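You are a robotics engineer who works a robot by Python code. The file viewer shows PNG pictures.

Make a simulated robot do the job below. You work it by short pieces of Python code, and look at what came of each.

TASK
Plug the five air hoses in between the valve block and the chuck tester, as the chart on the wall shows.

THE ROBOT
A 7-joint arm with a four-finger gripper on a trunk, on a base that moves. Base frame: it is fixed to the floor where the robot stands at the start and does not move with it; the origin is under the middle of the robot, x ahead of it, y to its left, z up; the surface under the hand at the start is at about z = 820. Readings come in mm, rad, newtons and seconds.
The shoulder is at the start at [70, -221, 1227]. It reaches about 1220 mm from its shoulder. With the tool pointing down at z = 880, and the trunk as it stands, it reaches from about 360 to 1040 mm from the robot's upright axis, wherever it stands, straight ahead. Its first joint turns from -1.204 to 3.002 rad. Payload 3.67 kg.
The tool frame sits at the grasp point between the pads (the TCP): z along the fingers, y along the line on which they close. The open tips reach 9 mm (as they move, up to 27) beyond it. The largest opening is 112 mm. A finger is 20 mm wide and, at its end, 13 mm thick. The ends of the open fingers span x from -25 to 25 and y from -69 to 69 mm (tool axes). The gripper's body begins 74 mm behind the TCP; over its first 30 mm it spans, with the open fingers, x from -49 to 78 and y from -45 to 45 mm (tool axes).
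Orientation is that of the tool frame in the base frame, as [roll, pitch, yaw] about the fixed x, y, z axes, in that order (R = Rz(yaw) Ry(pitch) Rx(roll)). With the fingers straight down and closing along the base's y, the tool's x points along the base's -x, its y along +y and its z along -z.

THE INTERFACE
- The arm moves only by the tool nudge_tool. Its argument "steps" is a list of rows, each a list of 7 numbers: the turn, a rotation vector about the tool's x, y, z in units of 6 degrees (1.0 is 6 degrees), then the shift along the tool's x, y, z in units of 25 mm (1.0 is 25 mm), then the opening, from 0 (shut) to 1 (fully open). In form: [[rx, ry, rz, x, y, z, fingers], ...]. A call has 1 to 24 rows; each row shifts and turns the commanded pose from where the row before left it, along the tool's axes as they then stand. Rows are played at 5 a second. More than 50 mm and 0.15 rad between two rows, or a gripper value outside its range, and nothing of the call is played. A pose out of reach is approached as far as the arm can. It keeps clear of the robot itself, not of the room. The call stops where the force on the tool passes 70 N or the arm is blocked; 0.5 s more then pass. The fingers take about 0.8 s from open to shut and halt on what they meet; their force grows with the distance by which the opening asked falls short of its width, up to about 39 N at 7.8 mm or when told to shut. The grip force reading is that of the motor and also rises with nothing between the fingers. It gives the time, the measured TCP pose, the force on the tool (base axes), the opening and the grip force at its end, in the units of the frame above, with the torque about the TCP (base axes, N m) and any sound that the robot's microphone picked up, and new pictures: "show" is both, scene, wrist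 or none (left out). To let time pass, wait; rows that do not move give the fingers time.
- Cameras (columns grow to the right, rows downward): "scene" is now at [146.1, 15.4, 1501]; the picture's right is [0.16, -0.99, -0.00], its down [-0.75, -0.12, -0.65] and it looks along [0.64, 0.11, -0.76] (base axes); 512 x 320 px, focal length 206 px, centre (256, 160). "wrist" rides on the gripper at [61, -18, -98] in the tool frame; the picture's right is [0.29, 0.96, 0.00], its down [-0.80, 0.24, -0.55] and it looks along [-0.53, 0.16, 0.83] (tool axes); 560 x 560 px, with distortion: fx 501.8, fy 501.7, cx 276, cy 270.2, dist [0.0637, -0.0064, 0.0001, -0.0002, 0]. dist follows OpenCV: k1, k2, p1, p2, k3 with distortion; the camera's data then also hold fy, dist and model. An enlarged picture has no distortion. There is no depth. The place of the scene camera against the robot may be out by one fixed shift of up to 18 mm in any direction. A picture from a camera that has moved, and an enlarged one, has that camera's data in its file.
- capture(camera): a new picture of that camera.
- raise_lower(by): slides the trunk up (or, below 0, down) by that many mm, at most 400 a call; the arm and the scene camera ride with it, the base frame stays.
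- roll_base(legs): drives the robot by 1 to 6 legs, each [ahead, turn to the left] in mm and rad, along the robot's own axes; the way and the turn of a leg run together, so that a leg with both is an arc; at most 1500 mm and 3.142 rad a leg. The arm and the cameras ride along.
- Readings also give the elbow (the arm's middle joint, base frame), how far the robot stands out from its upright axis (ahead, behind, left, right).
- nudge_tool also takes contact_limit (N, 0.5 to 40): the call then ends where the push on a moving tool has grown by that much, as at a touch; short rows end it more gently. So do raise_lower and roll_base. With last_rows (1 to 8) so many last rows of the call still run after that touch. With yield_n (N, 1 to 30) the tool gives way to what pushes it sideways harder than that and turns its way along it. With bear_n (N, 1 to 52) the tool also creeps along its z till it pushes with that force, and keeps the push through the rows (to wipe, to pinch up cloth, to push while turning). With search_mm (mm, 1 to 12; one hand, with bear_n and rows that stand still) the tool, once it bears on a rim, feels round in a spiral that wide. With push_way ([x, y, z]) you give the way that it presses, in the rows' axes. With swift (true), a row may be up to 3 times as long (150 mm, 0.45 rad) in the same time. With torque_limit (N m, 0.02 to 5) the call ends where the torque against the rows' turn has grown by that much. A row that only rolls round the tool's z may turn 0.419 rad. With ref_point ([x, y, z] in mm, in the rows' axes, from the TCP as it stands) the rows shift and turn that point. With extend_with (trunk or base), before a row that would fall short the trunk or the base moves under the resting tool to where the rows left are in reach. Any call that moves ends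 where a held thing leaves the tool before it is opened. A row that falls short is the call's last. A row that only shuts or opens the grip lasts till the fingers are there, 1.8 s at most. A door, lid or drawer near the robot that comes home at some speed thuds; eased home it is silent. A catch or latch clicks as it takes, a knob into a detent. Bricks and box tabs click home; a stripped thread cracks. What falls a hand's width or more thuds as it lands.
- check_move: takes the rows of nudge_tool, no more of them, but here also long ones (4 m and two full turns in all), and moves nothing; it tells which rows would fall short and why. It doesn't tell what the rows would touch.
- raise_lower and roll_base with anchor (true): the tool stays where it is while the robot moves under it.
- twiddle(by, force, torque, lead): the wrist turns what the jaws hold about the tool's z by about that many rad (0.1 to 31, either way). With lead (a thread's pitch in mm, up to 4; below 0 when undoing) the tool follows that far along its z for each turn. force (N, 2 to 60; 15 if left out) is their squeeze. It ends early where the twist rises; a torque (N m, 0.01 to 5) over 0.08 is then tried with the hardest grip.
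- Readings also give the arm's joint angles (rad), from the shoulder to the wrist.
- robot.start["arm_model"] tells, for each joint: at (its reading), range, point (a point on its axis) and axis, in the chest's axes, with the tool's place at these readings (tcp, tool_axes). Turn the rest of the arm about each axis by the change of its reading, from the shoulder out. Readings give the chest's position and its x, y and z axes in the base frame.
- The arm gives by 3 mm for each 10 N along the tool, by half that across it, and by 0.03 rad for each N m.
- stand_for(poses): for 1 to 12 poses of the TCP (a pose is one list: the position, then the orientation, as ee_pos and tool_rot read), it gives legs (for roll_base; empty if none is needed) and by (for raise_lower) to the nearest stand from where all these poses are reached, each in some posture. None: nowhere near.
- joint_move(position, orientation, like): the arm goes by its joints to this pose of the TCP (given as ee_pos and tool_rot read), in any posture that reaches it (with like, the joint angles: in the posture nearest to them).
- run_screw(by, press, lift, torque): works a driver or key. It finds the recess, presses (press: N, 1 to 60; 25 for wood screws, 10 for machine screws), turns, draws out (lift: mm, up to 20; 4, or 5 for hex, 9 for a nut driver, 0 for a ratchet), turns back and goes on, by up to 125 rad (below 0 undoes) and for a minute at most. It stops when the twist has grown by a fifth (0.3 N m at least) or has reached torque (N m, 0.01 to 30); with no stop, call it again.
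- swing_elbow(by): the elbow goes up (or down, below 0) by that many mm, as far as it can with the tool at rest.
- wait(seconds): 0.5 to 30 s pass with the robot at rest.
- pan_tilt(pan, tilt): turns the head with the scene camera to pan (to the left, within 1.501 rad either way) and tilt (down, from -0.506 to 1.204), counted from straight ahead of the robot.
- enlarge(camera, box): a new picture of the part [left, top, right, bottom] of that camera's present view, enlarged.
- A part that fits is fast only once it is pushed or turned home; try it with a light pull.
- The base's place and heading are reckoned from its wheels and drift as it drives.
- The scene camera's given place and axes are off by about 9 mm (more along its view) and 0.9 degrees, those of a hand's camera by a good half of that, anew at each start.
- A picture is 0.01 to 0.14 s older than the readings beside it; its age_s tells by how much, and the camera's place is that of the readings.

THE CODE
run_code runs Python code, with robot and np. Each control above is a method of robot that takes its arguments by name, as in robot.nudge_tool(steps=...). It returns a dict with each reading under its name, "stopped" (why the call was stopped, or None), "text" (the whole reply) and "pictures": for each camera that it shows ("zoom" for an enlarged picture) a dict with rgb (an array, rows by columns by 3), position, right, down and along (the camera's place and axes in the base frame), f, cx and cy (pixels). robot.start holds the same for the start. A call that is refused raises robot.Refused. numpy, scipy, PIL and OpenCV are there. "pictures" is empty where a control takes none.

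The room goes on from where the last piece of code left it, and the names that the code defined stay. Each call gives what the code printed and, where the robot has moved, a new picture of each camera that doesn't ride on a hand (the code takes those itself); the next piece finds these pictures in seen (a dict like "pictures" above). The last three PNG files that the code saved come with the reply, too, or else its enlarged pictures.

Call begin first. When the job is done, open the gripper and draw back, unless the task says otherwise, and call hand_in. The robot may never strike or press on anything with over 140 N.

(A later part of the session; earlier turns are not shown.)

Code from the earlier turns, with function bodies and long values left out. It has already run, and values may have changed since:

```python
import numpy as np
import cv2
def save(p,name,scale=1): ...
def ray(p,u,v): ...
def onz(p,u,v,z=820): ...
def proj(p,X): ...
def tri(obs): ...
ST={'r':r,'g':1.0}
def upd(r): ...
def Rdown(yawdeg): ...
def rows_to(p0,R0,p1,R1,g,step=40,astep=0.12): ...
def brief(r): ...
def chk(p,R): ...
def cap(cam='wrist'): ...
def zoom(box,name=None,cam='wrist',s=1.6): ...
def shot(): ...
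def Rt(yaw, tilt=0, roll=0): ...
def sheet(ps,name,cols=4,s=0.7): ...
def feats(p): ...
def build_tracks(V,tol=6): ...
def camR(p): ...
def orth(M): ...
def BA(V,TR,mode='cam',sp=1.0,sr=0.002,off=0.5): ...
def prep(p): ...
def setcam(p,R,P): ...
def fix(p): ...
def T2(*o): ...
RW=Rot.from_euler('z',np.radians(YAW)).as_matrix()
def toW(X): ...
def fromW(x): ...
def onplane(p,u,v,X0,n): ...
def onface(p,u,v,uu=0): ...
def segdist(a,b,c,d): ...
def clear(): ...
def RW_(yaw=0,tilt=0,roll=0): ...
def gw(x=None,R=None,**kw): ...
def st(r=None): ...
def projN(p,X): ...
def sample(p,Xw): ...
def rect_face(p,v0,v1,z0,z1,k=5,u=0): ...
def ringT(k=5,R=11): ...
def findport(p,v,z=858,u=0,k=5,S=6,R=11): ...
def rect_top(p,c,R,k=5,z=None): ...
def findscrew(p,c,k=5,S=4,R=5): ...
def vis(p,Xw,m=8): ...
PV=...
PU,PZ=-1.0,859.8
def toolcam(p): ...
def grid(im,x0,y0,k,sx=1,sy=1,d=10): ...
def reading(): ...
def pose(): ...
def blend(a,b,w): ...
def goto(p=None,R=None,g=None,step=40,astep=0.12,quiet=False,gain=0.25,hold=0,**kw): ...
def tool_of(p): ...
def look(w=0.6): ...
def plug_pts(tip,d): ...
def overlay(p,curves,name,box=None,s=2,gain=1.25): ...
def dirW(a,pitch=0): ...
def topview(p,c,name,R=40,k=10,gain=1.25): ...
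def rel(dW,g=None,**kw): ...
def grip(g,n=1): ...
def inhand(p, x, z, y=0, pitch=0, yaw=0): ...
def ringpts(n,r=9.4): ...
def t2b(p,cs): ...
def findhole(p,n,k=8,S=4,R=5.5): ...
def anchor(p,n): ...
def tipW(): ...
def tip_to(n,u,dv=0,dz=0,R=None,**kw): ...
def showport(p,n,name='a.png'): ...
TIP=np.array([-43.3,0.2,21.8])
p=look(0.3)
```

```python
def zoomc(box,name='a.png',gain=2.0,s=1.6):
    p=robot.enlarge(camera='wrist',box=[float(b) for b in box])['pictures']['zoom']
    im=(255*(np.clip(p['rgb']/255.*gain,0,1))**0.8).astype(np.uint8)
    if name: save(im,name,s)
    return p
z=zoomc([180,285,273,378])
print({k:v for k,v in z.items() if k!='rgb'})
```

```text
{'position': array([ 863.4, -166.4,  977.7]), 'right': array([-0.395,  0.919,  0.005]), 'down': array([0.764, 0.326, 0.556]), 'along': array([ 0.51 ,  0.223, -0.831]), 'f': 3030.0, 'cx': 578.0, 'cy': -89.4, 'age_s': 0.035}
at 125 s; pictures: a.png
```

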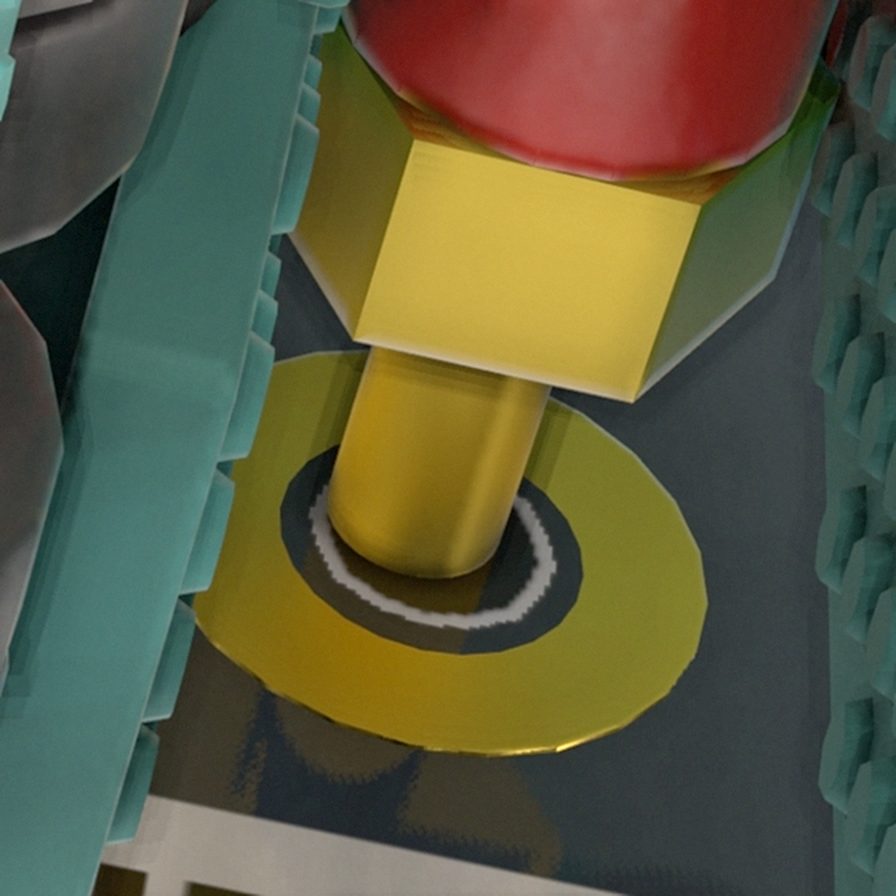

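```python
r=upd(robot.nudge_tool(steps=[[0,0,0,0,0,0,0]]*3,bear_n=15,search_mm=3,push_way=[-1,0,0]))
ST['est']=reading();print(r['text']);st()
p=look(0.5);print(tipW()-[PU,PV['OPEN'],PZ]);showport(p,'OPEN','b.png')
z=zoomc([180,260,273,353])
```

```text
t: 129.0
ee_pos: [932.2, -140.6, 883.8]
tool_rot: [3.137, -0.039, -3.035]
force: [-4.8, -0.5, 2.4]
mean force: [-6.74, 0.18, 1.93]
ft_torque: [0.06, -0.04, -0.02]
grip_width: 17.6
grasp_force: 38.5
joint angles: [1.794, 0.283, 0.539, 1.464, -1.037, -0.705, 0.686]
elbow: [702.9, -347.3, 1468.0]
joints allow a turn about the tool's z of: [3.491, -3.665]
the tool went since the first touch: [9.7, 1.8, 2.2]
trunk travel left (down, up): [-834.0, 6.0]
robot x, y, heading: [135.4, 0.4, -0.002]
stands out: [876.0, 280.0, 300.0, 440.0]
chest position: [133.3, -0.7, 1385.6]
chest axes: [[1.0, 0.0002, 0.0004], [-0.0002, 1.0, 0.0003], [-0.0004, -0.0003, 1.0]]
head pan, tilt: [0.164, 0.869]
stopped in row 3: it sank and bears again, or is held from two sides; the commanded pose is now the measured one
t 129.0 W [-33.5 -57.4 883.8] ang [0.3 2.2 0.1] F [-4.8  0.   2.4] w 17.6 gf 38.5 | forearm axis 135 wrist axis 149 cam 109 | stopped in row 3: it sank and bears again, or is held from two sides; the commanded pose is now the measured one 
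[ 9.96  -1.104  0.909]
at 130 s; pictures: scene, b.png, a.png
```

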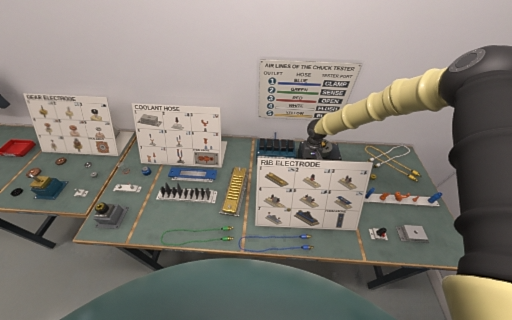

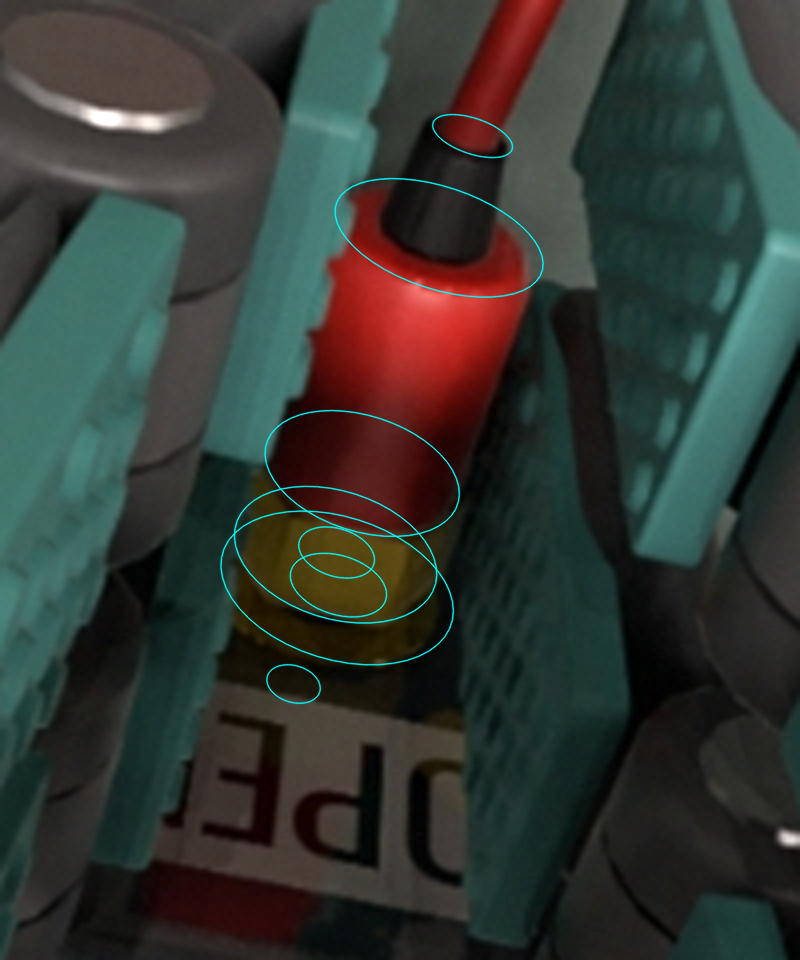

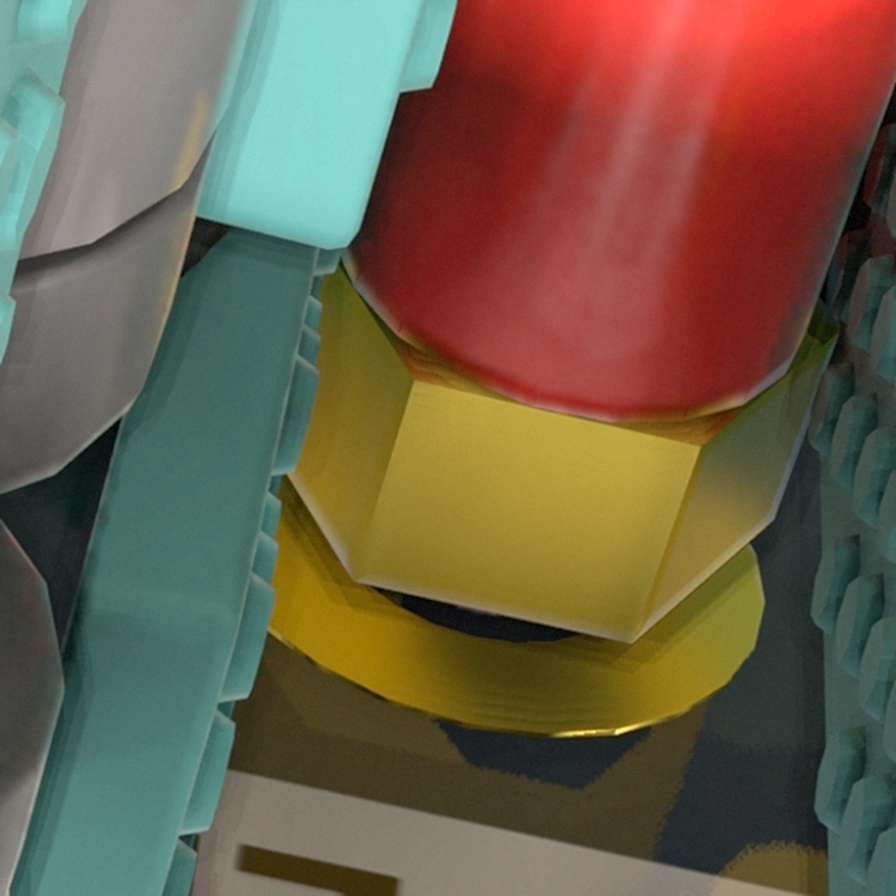

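```python
def level(R=None):
    p0,R0=pose();R=RW_(0) if R is None else R
    piv=TIP+np.array([tipW()[0]-PU,0,0])*0.6
    r=goto(p0+R0@piv-R@piv,R,quiet=True,gain=0.0,astep=0.015,hold=3);st(r);print(r.get('mean force'))
level()
r=rel([9,0,0],step=0.5,contact_limit=22)
print(r['text'])
p=look(0.5);print(tipW()-[PU,PV['OPEN'],PZ]);st()
z=zoomc([180,260,273,353])
```

```text
t 131.4 W [-34.3 -57.  882.7] ang [0. 0. 0.] F [-4.5 -0.   0.6] w 17.6 gf 39.0 | forearm axis 128 wrist axis 140 cam 108 |  
[-3.98, -0.14, 1.17]
  >> heard: snap
t 135.2 W [-31.5 -54.3 880.9] ang [-0.3  0.3 -0.2] F [-18.4  -0.4   4.7] w 17.6 gf 38.7 | forearm axis 129 wrist axis 144 cam 111 |  
t: 135.2
ee_pos: [933.8, -137.3, 880.9]
tool_rot: [-3.137, -0.005, -3.04]
force: [-18.3, -2.3, 4.7]
ft_torque: [-0.06, 0.1, -0.06]
grip_width: 17.6
grasp_force: 38.7
joint angles: [1.801, 0.267, 0.517, 1.471, -1.054, -0.667, 0.714]
elbow: [698.6, -340.4, 1470.3]
joints allow a turn about the tool's z of: [3.491, -3.84]
trunk travel left (down, up): [-834.0, 6.0]
robot x, y, heading: [135.3, 0.4, -0.002]
stands out: [872.0, 280.0, 300.0, 432.0]
chest position: [132.3, -1.2, 1386.4]
chest axes: [[1.0, -0.0002, 0.0012], [0.0002, 1.0, 0.0004], [-0.0012, -0.0004, 1.0]]
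head pan, tilt: [0.164, 0.869]
heard: snap
[12.593  1.181 -0.69 ]
t 136.2 W [-31.6 -54.5 881.2] ang [-0.2  0.4 -0.1] F [-17.5  -1.8   4.5] w 17.6 gf 38.8 | forearm axis 130 wrist axis 145 cam 111 |
at 136 s; pictures: scene, a.png
```

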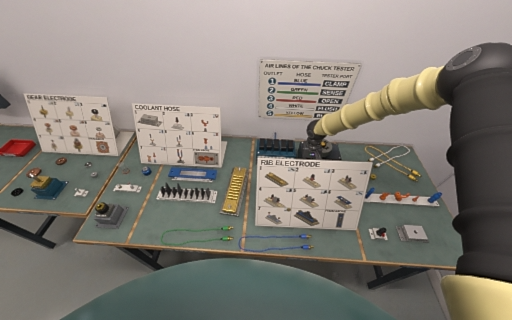

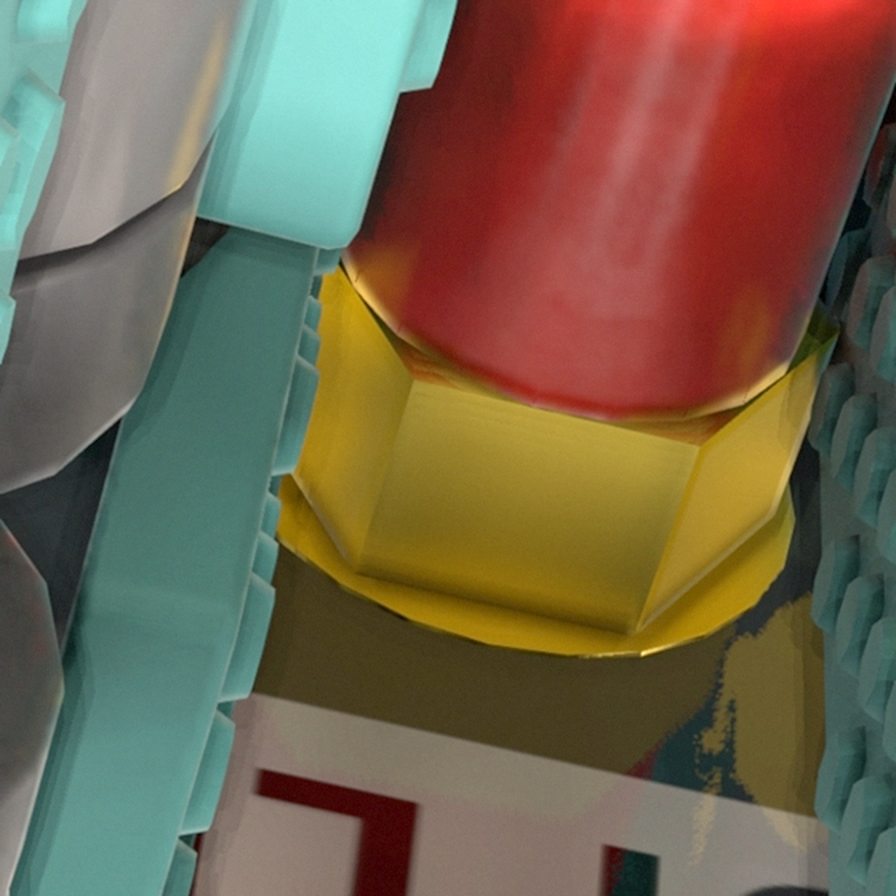

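```python
def forceW():
    r=upd(robot.wait(seconds=0.5));return np.array(r.get('mean force',r['force']))@RW
def step_u(d):
    R=pose()[1];v=R.T@RW@np.array([d,0,0.])/25
    r=upd(robot.nudge_tool(steps=[[0,0,0,*map(float,v),ST['g']]]));ST['est']=blend(pose(),reading(),0.4)
    if 'heard' in r['text']: print([l for l in r['text'].split('\n') if 'heard' in l])
def pulltest(target=3.0):
    tot=0;f=forceW()
    for i in range(14):
        d=-float(np.clip((target+0.5-f[0])*0.2,0.3,2));step_u(d);tot+=d;f=forceW();print('  back %.1f F'%tot,f.round(1))
        if f[0]>=target or tot<-9: break
    return f[0]>=target
ok=pulltest();print(ok)
z=zoomc([180,260,273,353])
```

```text
back -2.0 F [-12.4  -0.9   2.2]
  back -4.0 F [-5.3  0.1  3.2]
  back -5.8 F [ 1.8 -0.3  0.6]
  back -6.1 F [ 0.3 -1.1  1. ]
  back -6.7 F [-0.4 -1.1  1. ]
  back -7.5 F [4.6 0.4 2.1]
True
at 142 s; pictures: scene, a.png
```

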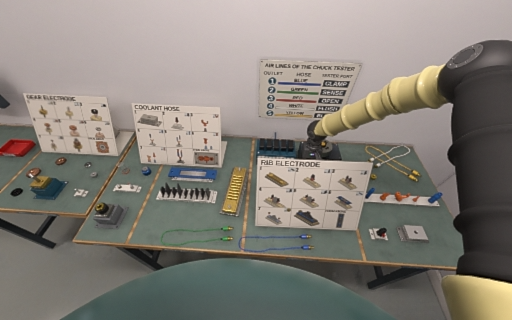

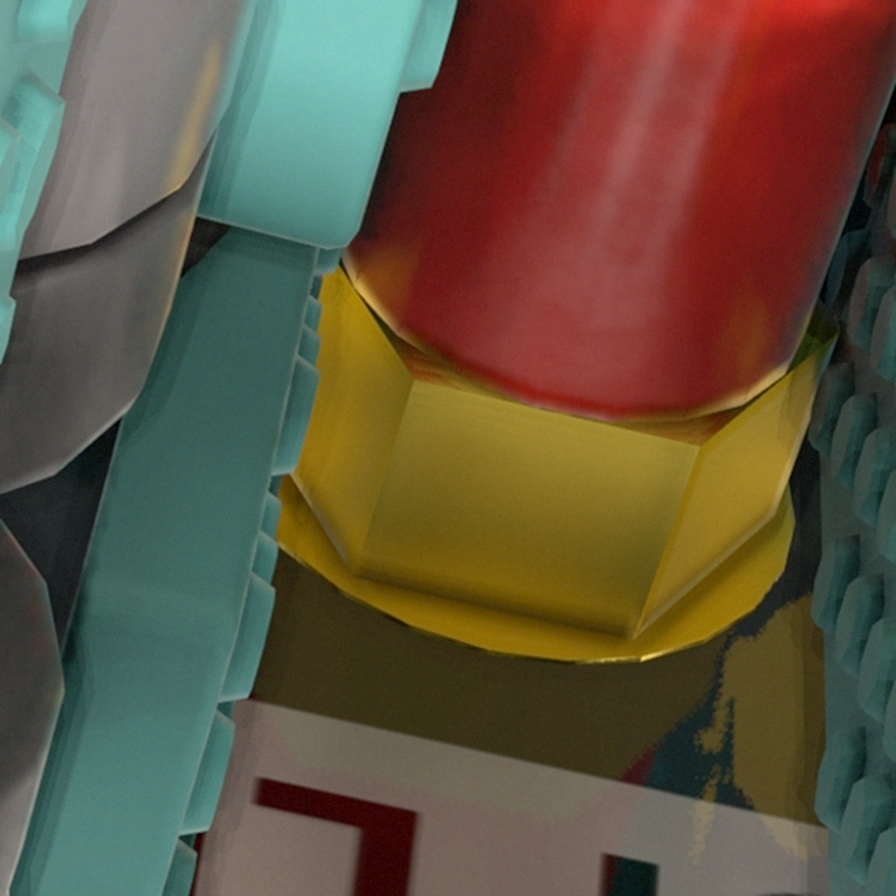

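```python
def release():
    step_u(1.2);grip(0.215,2);ST['est']=blend(pose(),reading(),0.5)
    rel([-1,0,25],step=8,contact_limit=6)
release()
gw([-45,-55,985],RW_(0),step=25)
gw([-45,-55,985],RW_(0),g=1.0,hold=3)
p=look();save(p,'a.png',1.6)
gw([-60,60,985],RW_(90),step=25)
p=look();save(p,'b.png',1.6)
topview(p,[-85,125,828],'c.png');
```

```text
t 143.3 W [-31.7 -54.4 880.5] ang [-0.  -0.2 -0.1] F [-0.2  0.1 -0.2] w 24.0 gf 0.1 | forearm axis 128 wrist axis 142 cam 112 |  
t 144.8 W [-32.4 -55.5 905.7] ang [-0.   0.1  0. ] F [-0.3 -0.5  0.6] w 24.0 gf 0.0 | forearm axis 142 wrist axis 143 cam 93 |  
t 146.1 W [-45.5 -55.3 984.9] ang [-0.  0. -0.] F [-0.1  0.   0.8] w 24.0 gf 0.0 | forearm axis 179 wrist axis 129 cam 60 |  
t 147.6 W [-45.4 -55.2 984.9] ang [-0.  0. -0.] F [-0.9  0.5  0. ] w 111.5 gf 0.1 | forearm axis 179 wrist axis 130 cam 60 |  
t 151.9 W [-60.   60.1 984.9] ang [-0.  0. 90.] F [-0.1 -0.6  0.5] w 111.5 gf 0.1 | forearm axis 171 wrist axis 118 cam 138 |
at 153 s; pictures: scene, a.png, b.png, c.png
```

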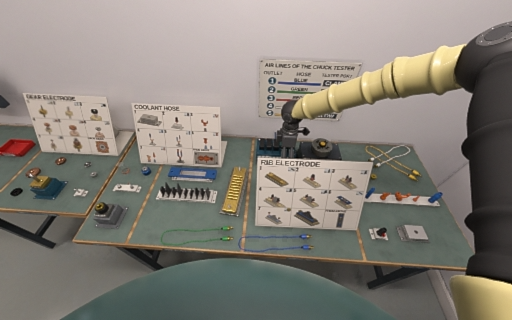

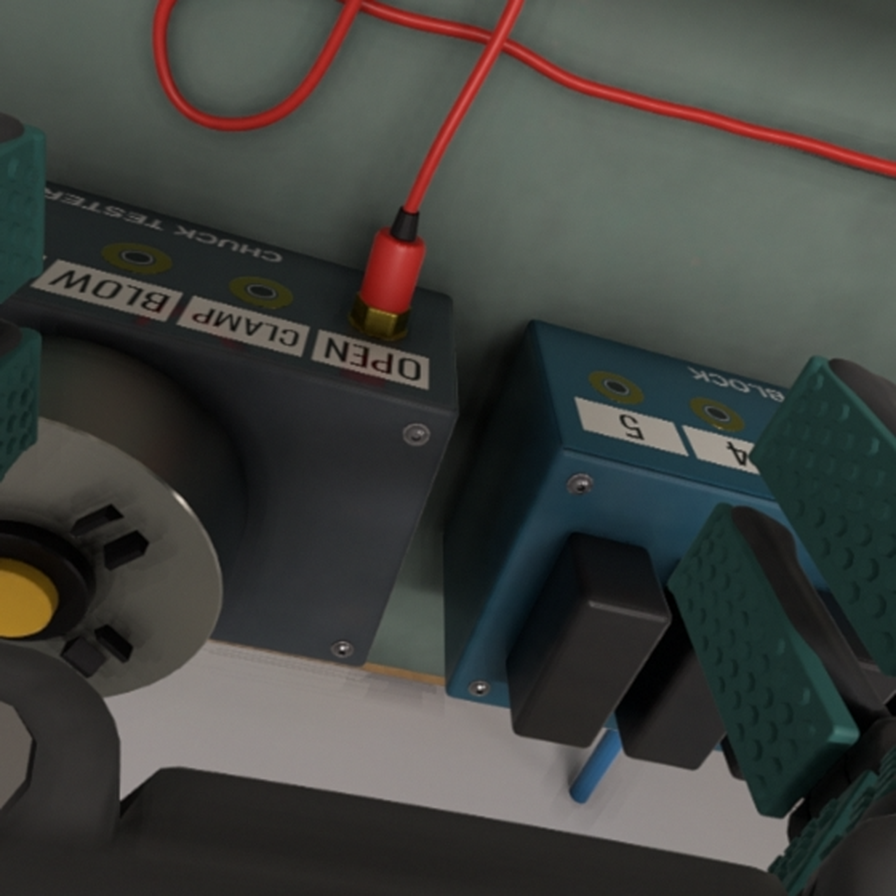

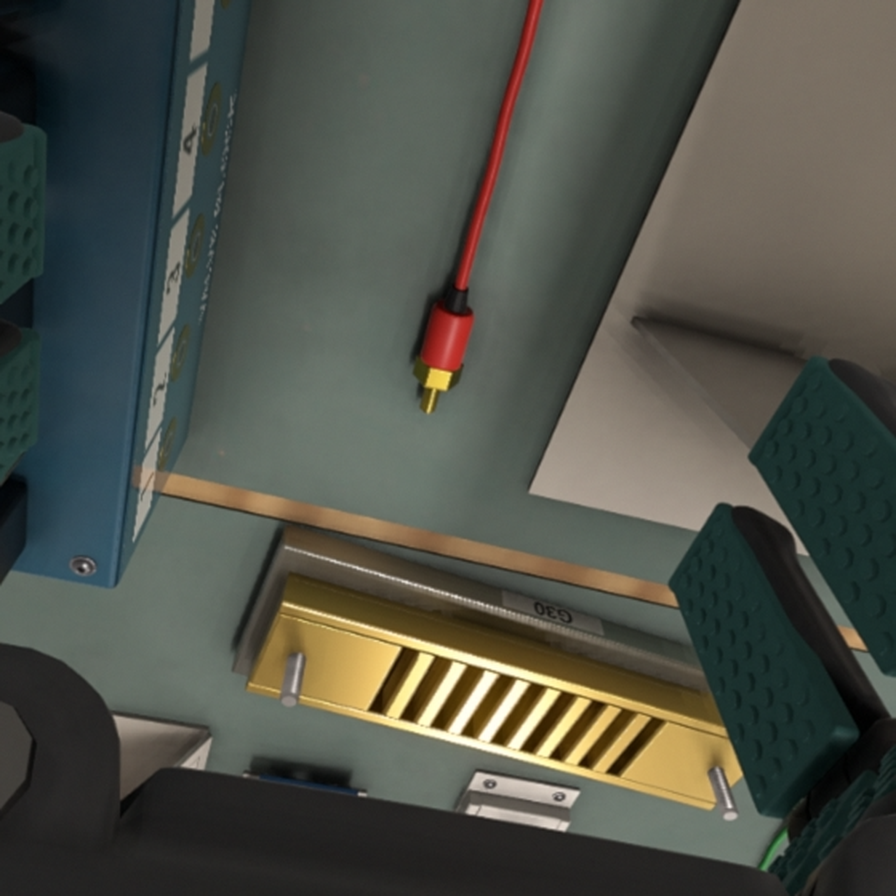

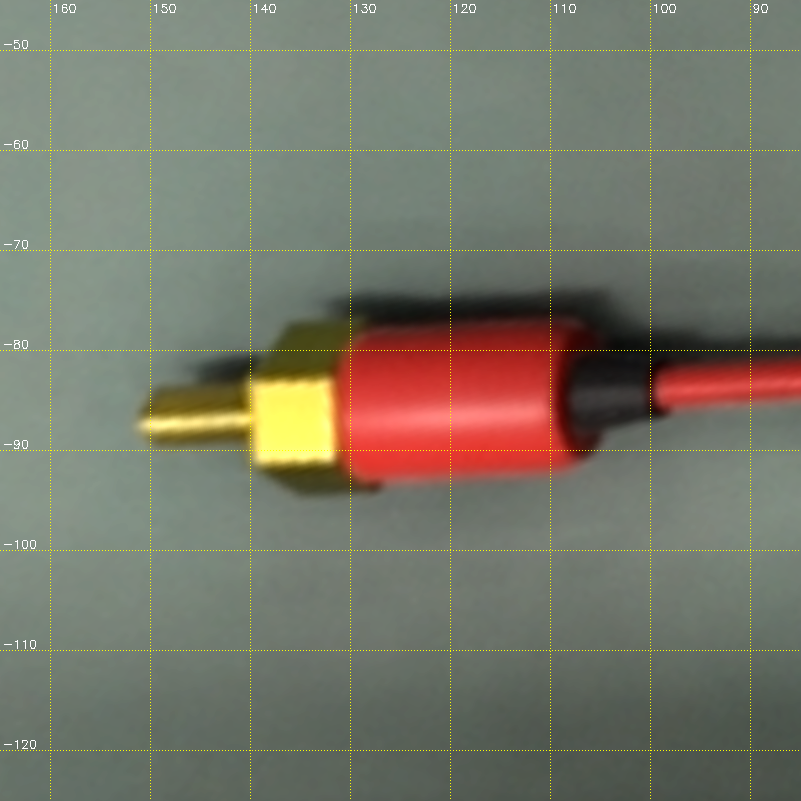

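```python
ZP=828.0;ZG=849.6
def hover(tip,a,z=875,g=0.25,name='a.png',zs=925):
    global PICK
    PICK=(np.array([tip[0],tip[1],ZP]),a)
    c=PICK[0]-43.3*dirW(a)
    if toW(pose()[0])[2]>zs+5: gw([c[0],c[1],zs],RW_(a),g=g,step=20)
    gw([c[0],c[1],z],RW_(a),g=g,step=10,contact_limit=4)
    p=look(0.4);st()
    overlay(p,plug_pts(fromW(PICK[0]),RW@dirW(a)),name,[150,100,370,370],4,1.3)
    return p
hover([-86.4,149.8],92.9)
save(zoom([240,60,400,220],None,'scene'),'b.png',2)
```

```text
t 154.1 W [-84.8 106.2 925.1] ang [-0.  -0.1 92.9] F [-0.2 -0.6 -0.3] w 27.8 gf 0.1 | forearm axis 114 wrist axis 94 cam 124 |  
t 156.6 W [-84.1 106.9 874.7] ang [-0.  -0.  92.9] F [0.3 0.1 0.3] w 28.0 gf 0.0 | forearm axis 90 wrist axis 95 cam 150 |  
t 157.6 W [-83.7 107.  874.3] ang [-0.  -0.  92.9] F [0.1 0.1 0.2] w 28.0 gf 0.0 | forearm axis 90 wrist axis 95 cam 150 |
at 158 s; pictures: scene, a.png, b.png
```

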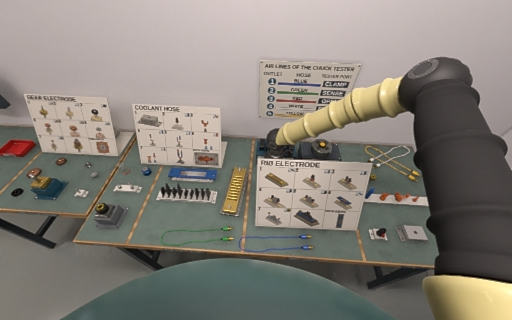

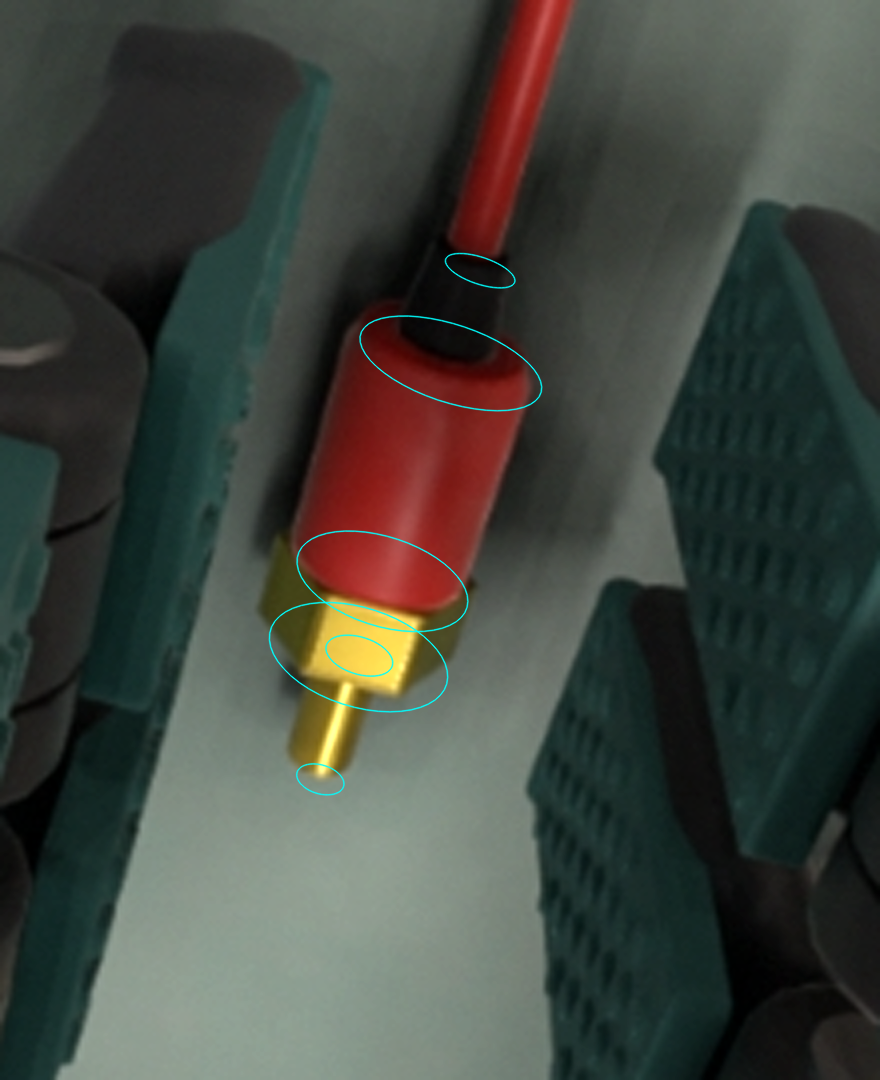

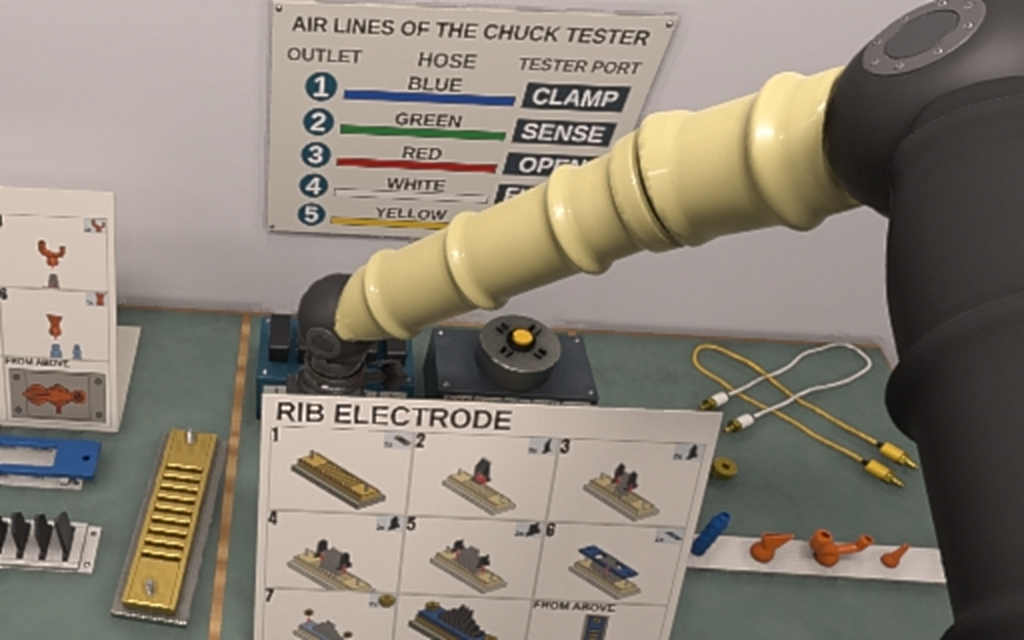

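```python
def grab(tip,a,zg=None):
    tip=np.array([tip[0],tip[1],ZP]);c=tip-43.3*dirW(a)
    gw([c[0],c[1],860],RW_(a),step=6,contact_limit=4)
    r=gw([c[0],c[1],zg or ZG],step=2,contact_limit=4)
    if r['stopped']: rel([0,0,0.8])
    p=look(0.4);st()
    grip(0.12);grip(0.0,3)
    return p
def px2W(p,x,y,box=(150,100),s=4,z=ZP): return toW(onz(p,box[0]+x/s,box[1]+y/s,z))
p=look(0.0)
t=px2W(p,323,763);b=px2W(p,477,255);print(t,b,np.degrees(np.arctan2(*(t-b)[1::-1])),np.linalg.norm(t-b))
grab(t,92.9)
ztab=toW(pose()[0])[2];print(ztab)
z=zoomc([180,285,273,378])
```

```text
[-86.089 147.977 828.   ] [-83.163  97.766 828.   ] 93.3344952073971 50.29689823823784
t 159.6 W [-84.  104.9 860.2] ang [-0.  -0.  92.9] F [-0.5  0.2 -1. ] w 28.0 gf 0.0 | forearm axis 84 wrist axis 95 cam 159 |  
t 161.2 W [-84.1 105.  849.7] ang [-0.  -0.  92.9] F [ 0.5 -0.6  0.3] w 27.6 gf 0.1 | forearm axis 78 wrist axis 95 cam 166 |  
t 162.2 W [-84.2 105.2 850. ] ang [-0.1 -0.1 92.9] F [-0.8  0.8  0.7] w 27.6 gf 0.1 | forearm axis 78 wrist axis 95 cam 166 |  
t 163.1 W [-84.2 105.2 850. ] ang [-0.1 -0.1 92.9] F [0.8 0.4 1.3] w 17.7 gf 14.6 | forearm axis 79 wrist axis 95 cam 166 |  
t 164.1 W [-84.2 105.2 850. ] ang [-0.1 -0.1 92.9] F [0.4 1.  0.7] w 17.7 gf 38.5 | forearm axis 79 wrist axis 95 cam 166 |  
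849.9878592100496
at 164 s; pictures: scene, a.png
```

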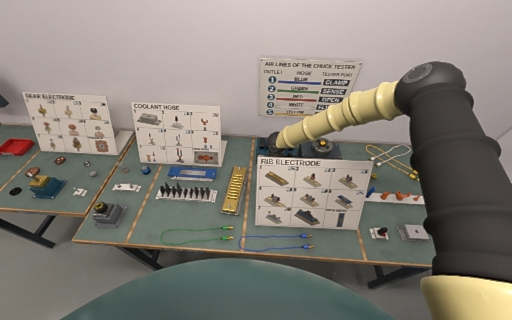

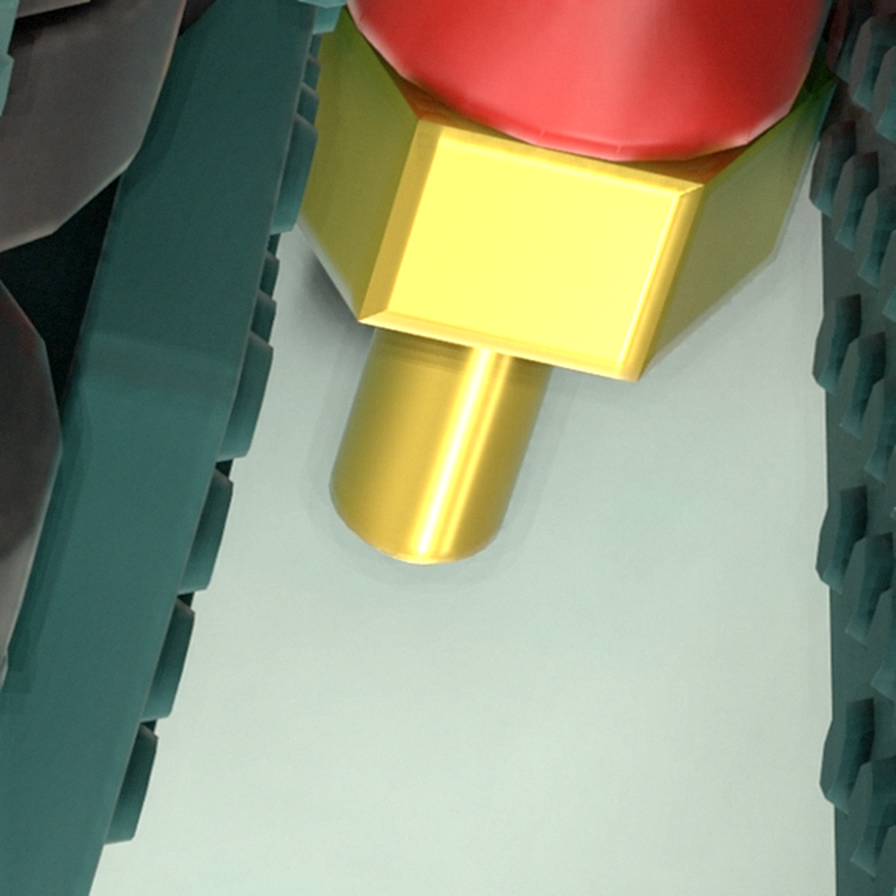

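```python
ZB=[180,285,273,378]
def zshot(box=ZB,name='a.png',w=0.3,gain=2.0):
    p=look(w);z=zoomc(box,name,gain)
    setcam(z,orth(camR(p)),p['position']);return p,z
def tip_from_hex(c1,c2,zt,box=ZB,s=1.6,zpic=None):
    q=toolcam(zpic or z)
    m=(np.array(c1)+np.array(c2))/2/s
    X=onz(q,m[0],m[1],zt-7.5)
    return np.array([X[0]-14,X[1],zt])
print('ref',tip_from_hex((355,341),(635,402),21.8))
print('now',tip_from_hex((360,321),(637,381),22.0))
TIP=np.array([-43.3,0.2,21.8])+tip_from_hex((360,321),(637,381),22.0)-tip_from_hex((355,341),(635,402),21.8);print(TIP)
gw([-80,104,885],step=12)
gw([-62,96.2,890],RW_(0),step=10,astep=0.08)
tip_to('3',-10,R=RW_(0),step=6,contact_limit=4)
p,z=zshot(name=None,w=0.5);anchor(z,'3')
tip_to('3',-5,step=2)
p,z=zshot(w=0.2);anchor(z,'3');print(tipW()-[PU,PV['3'],PZ]);save(p,'w.png',1.6)
```

```text
ref [-43.327  -0.148  21.8  ]
now [-42.674  -0.216  22.   ]
[-42.647   0.132  22.   ]
t 165.1 W [-80.1 103.6 884.8] ang [-0.1 -0.1 92.9] F [ 0.2  0.2 -0.8] w 17.7 gf 38.5 | forearm axis 98 wrist axis 99 cam 147 |  
t 169.7 W [-61.8  95.9 889.7] ang [-0.  0.  0.] F [ 0.2 -0.5 -0.1] w 17.7 gf 39.2 | forearm axis 117 wrist axis 117 cam 89 |  
t 170.7 W [-52.6  96.1 881.8] ang [0. 0. 0.] F [-0.   0.5 -2.1] w 17.7 gf 38.7 | forearm axis 120 wrist axis 126 cam 101 |  
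   tip [-9. -0. -0.]
hole offset [ 0.    -0.25  -1.625] score 0.77
t 172.7 W [-47.6  96.  881.9] ang [0.  0.1 0.1] F [ 0.   0.  -1.3] w 17.7 gf 38.6 | forearm axis 124 wrist axis 131 cam 103 |  
   tip [-4. -0. -0.]
hole offset [ 0.     0.125 -0.125] score 0.77
[-4.159 -0.034 -0.352]
at 174 s; pictures: scene, a.png, w.png
```

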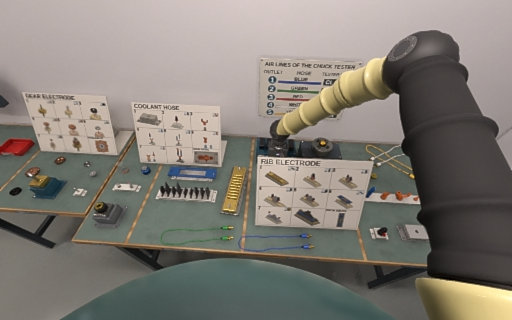

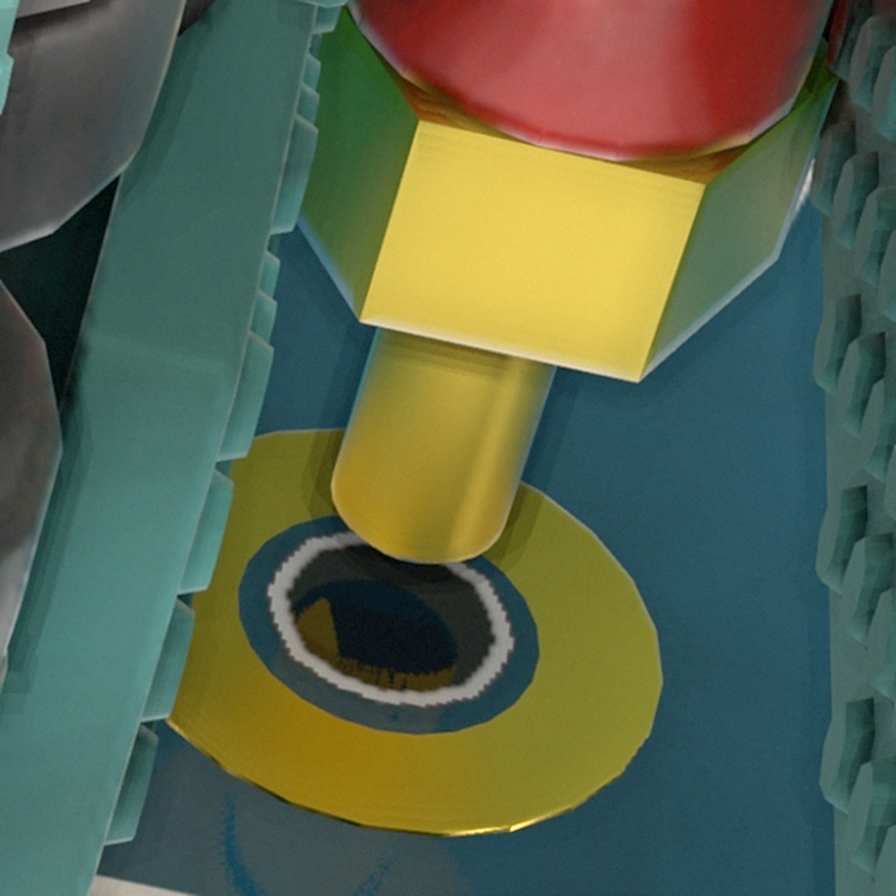

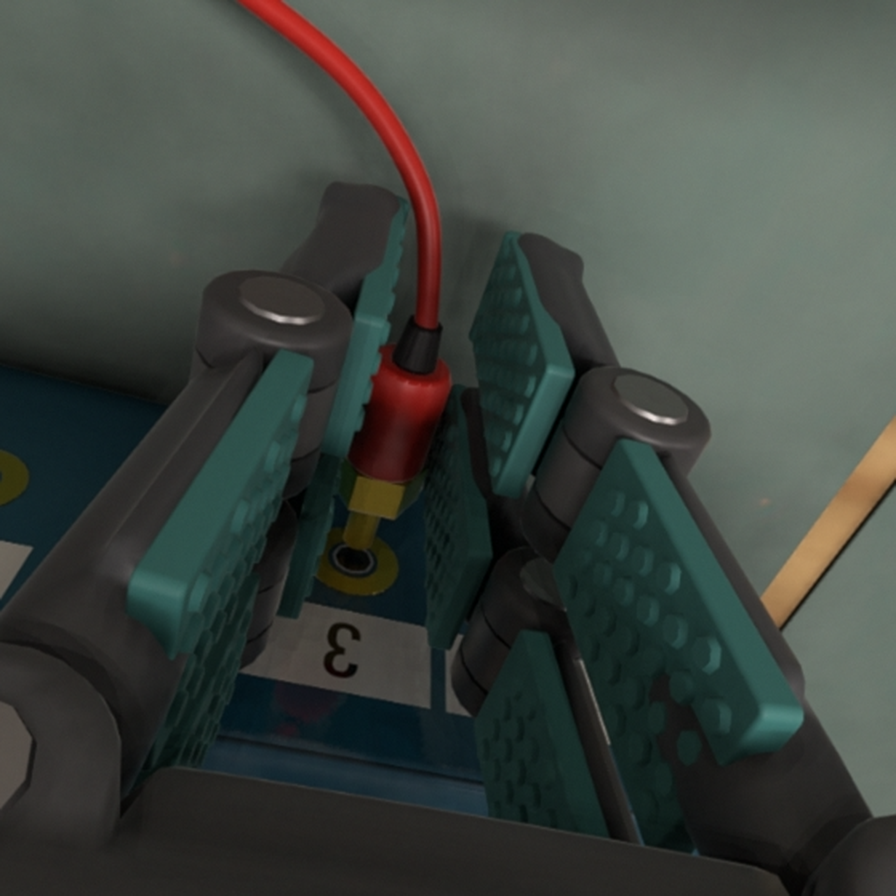

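```python
r=tip_to('3',7,dz=0.3,step=0.7,contact_limit=6)
p,z=zshot(w=0.4);print(tipW()-[PU,PV['3'],PZ])
```

```text
t 175.8 W [-45.1  96.9 879.7] ang [0.1 0.4 0.4] F [-1.   0.8 -0.4] w 17.7 gf 38.8 | forearm axis 126 wrist axis 135 cam 107 | stopped in row 8: the force on the tool changed by as much as was asked; the commanded pose now lies on the row's line, as far along as the tool got 
   tip [-1.623  1.206 -2.398]
[-1.386  1.167 -2.188]
at 177 s; pictures: scene, a.png
```

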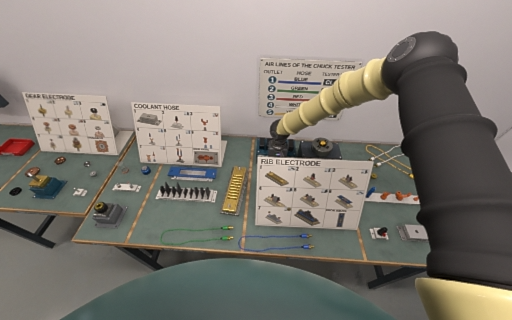

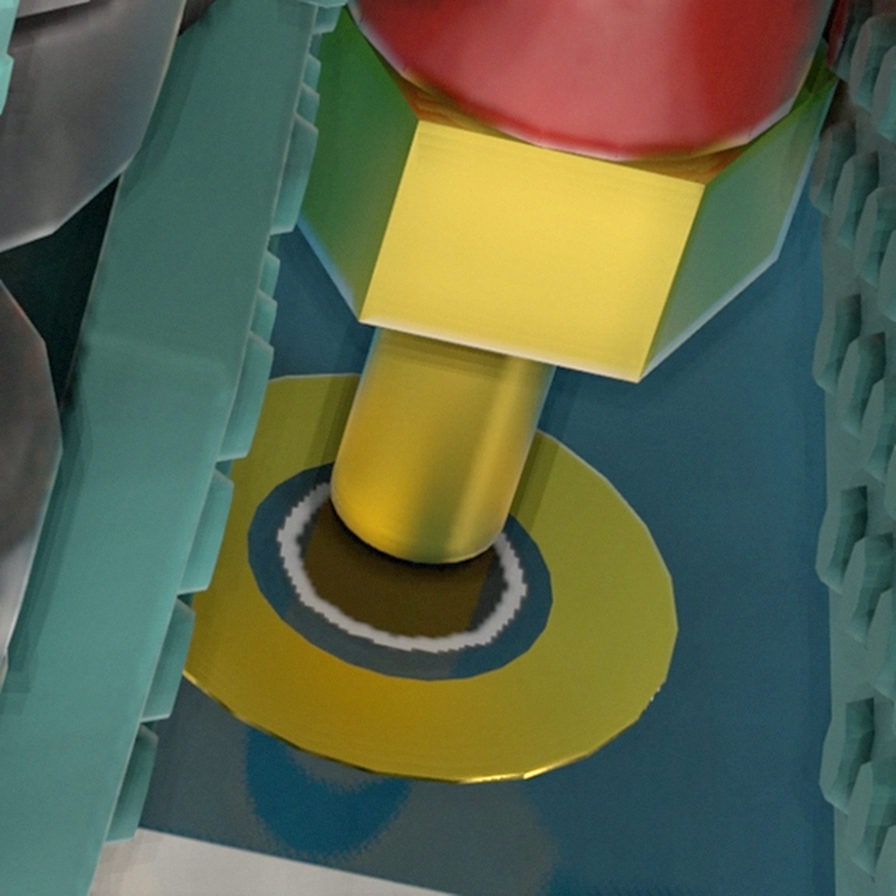

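```python
def findhole(p,n,k=8,S=4.5,R=5.5,mask=False):
    im=rect_face(p,PV[n]+S+R,PV[n]-S-R,PZ+S+R,PZ-S-R,k,PU).astype(np.float32)
    im=im.min(2)
    y,x=np.mgrid[-R*k:R*k+1,-R*k:R*k+1]/k;r=np.hypot(x,y)
    t=np.exp(-((r-3.8)/0.35)**2).astype(np.float32)
    t=t[:int((R+1.0)*k)]  # the upper part, not hidden by the pin
    m=cv2.matchTemplate(im,t,cv2.TM_CCOEFF_NORMED)[:int(2*S*k)+1];_,s,_,(j,i)=cv2.minMaxLoc(m)
    return np.array([0,S-j/k,S-i/k]),s
def anchor_touch(z,n,gap=0.15):
    e=tool_of(z);t=toW(e[0]+e[1]@TIP)
    z['position']=z['position']+RW@np.array([PU-gap-t[0],0,0]);s=anchor(z,n)
    off=tipW()-[PU,PV[n],PZ];print('touch offset',off);return off,s
off,s=anchor_touch(z,'3')
tip_to('3',-2.5,step=2)
p,z=zshot(w=0.0,name='b.png');anchor(z,'3');print(tipW()-[PU,PV['3'],PZ])
r=tip_to('3',7,step=0.7,contact_limit=6)
p,z=zshot(w=0.4);print(tipW()-[PU,PV['3'],PZ])
```

```text
hole offset [ 0.     0.75  -0.125] score 0.92
touch offset [-0.15   0.417 -2.063]
t 177.5 W [-45.   95.7 882. ] ang [0.1 0.3 0.4] F [-0.3  0.2 -1.3] w 17.7 gf 38.0 | forearm axis 126 wrist axis 135 cam 105 |  
   tip [-1.5 -0.  -0. ]
hole offset [ 0.    -0.625 -0.75 ] score 0.89
[-1.5    0.625  0.75 ]
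t 180.4 W [-43.1  95.  882. ] ang [ 0.1 -0.1  0.3] F [-1.6  0.9  1.6] w 17.7 gf 38.6 | forearm axis 127 wrist axis 135 cam 106 | stopped in row 7: the force on the tool changed by as much as was asked; the commanded pose now lies on the row's line, as far along as the tool got 
   tip [ 0.565 -0.756  0.243]
[ 0.389 -0.58   0.205]
at 181 s; pictures: scene, b.png, a.png
```

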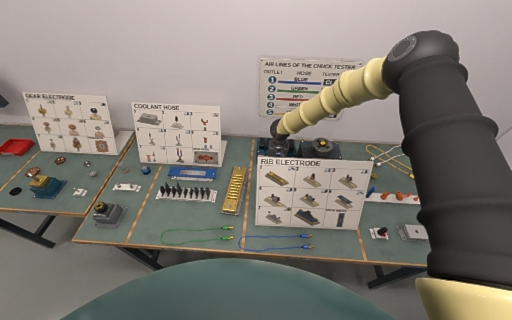

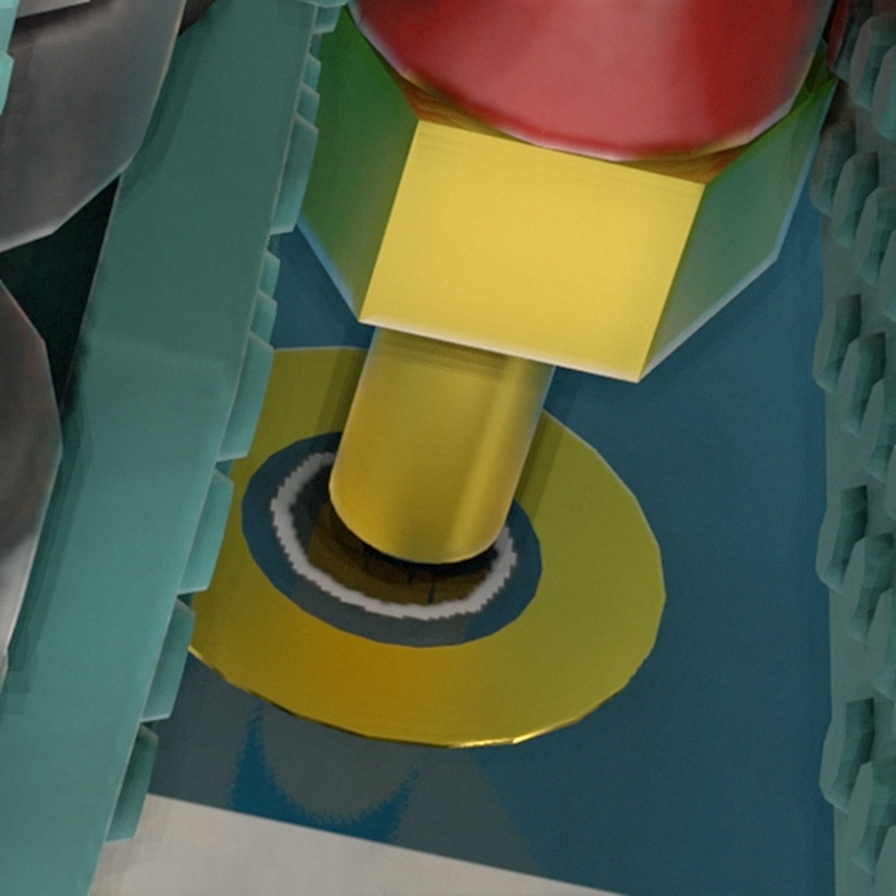

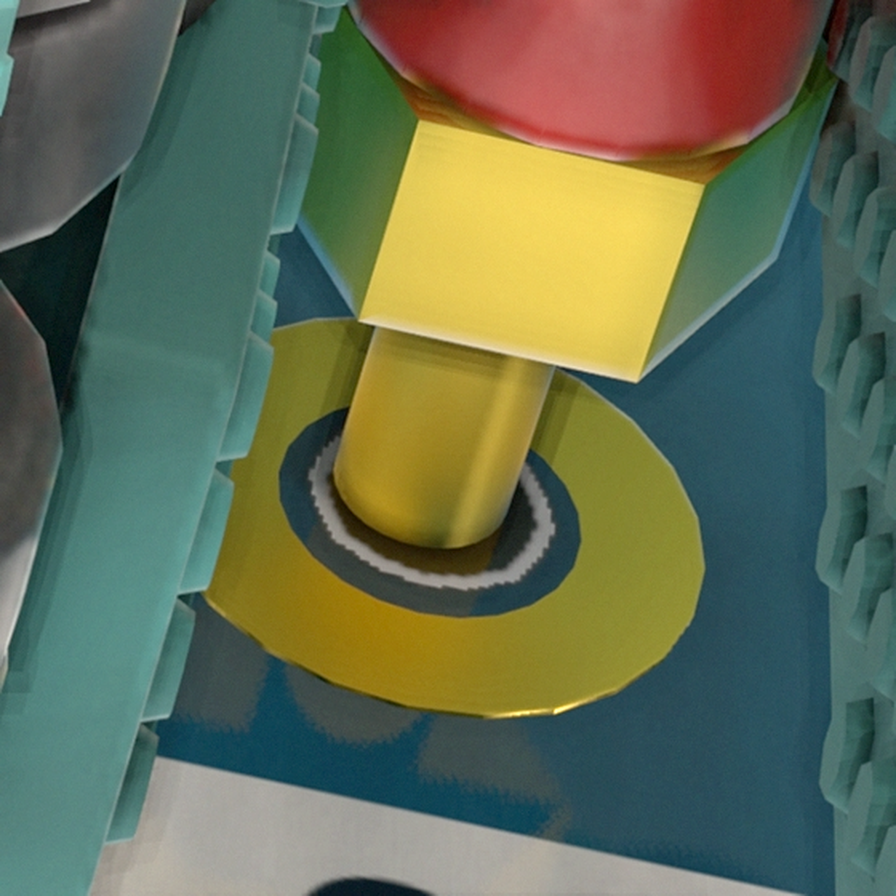

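```python
r=rel([9,0,0.4],step=0.6,contact_limit=14)
p,z=zshot(w=0.4);print(tipW()-[PU,PV['3'],PZ],forceW())
```

```text
t 184.9 W [-34.8  95.4 882.3] ang [0.1 0.  0.4] F [-6.3  2.8  2.1] w 17.7 gf 38.7 | forearm axis 133 wrist axis 144 cam 111 |  
[ 8.387 -0.201  0.523] [-8.294  2.501  2.59 ]
at 186 s; pictures: scene, a.png
```

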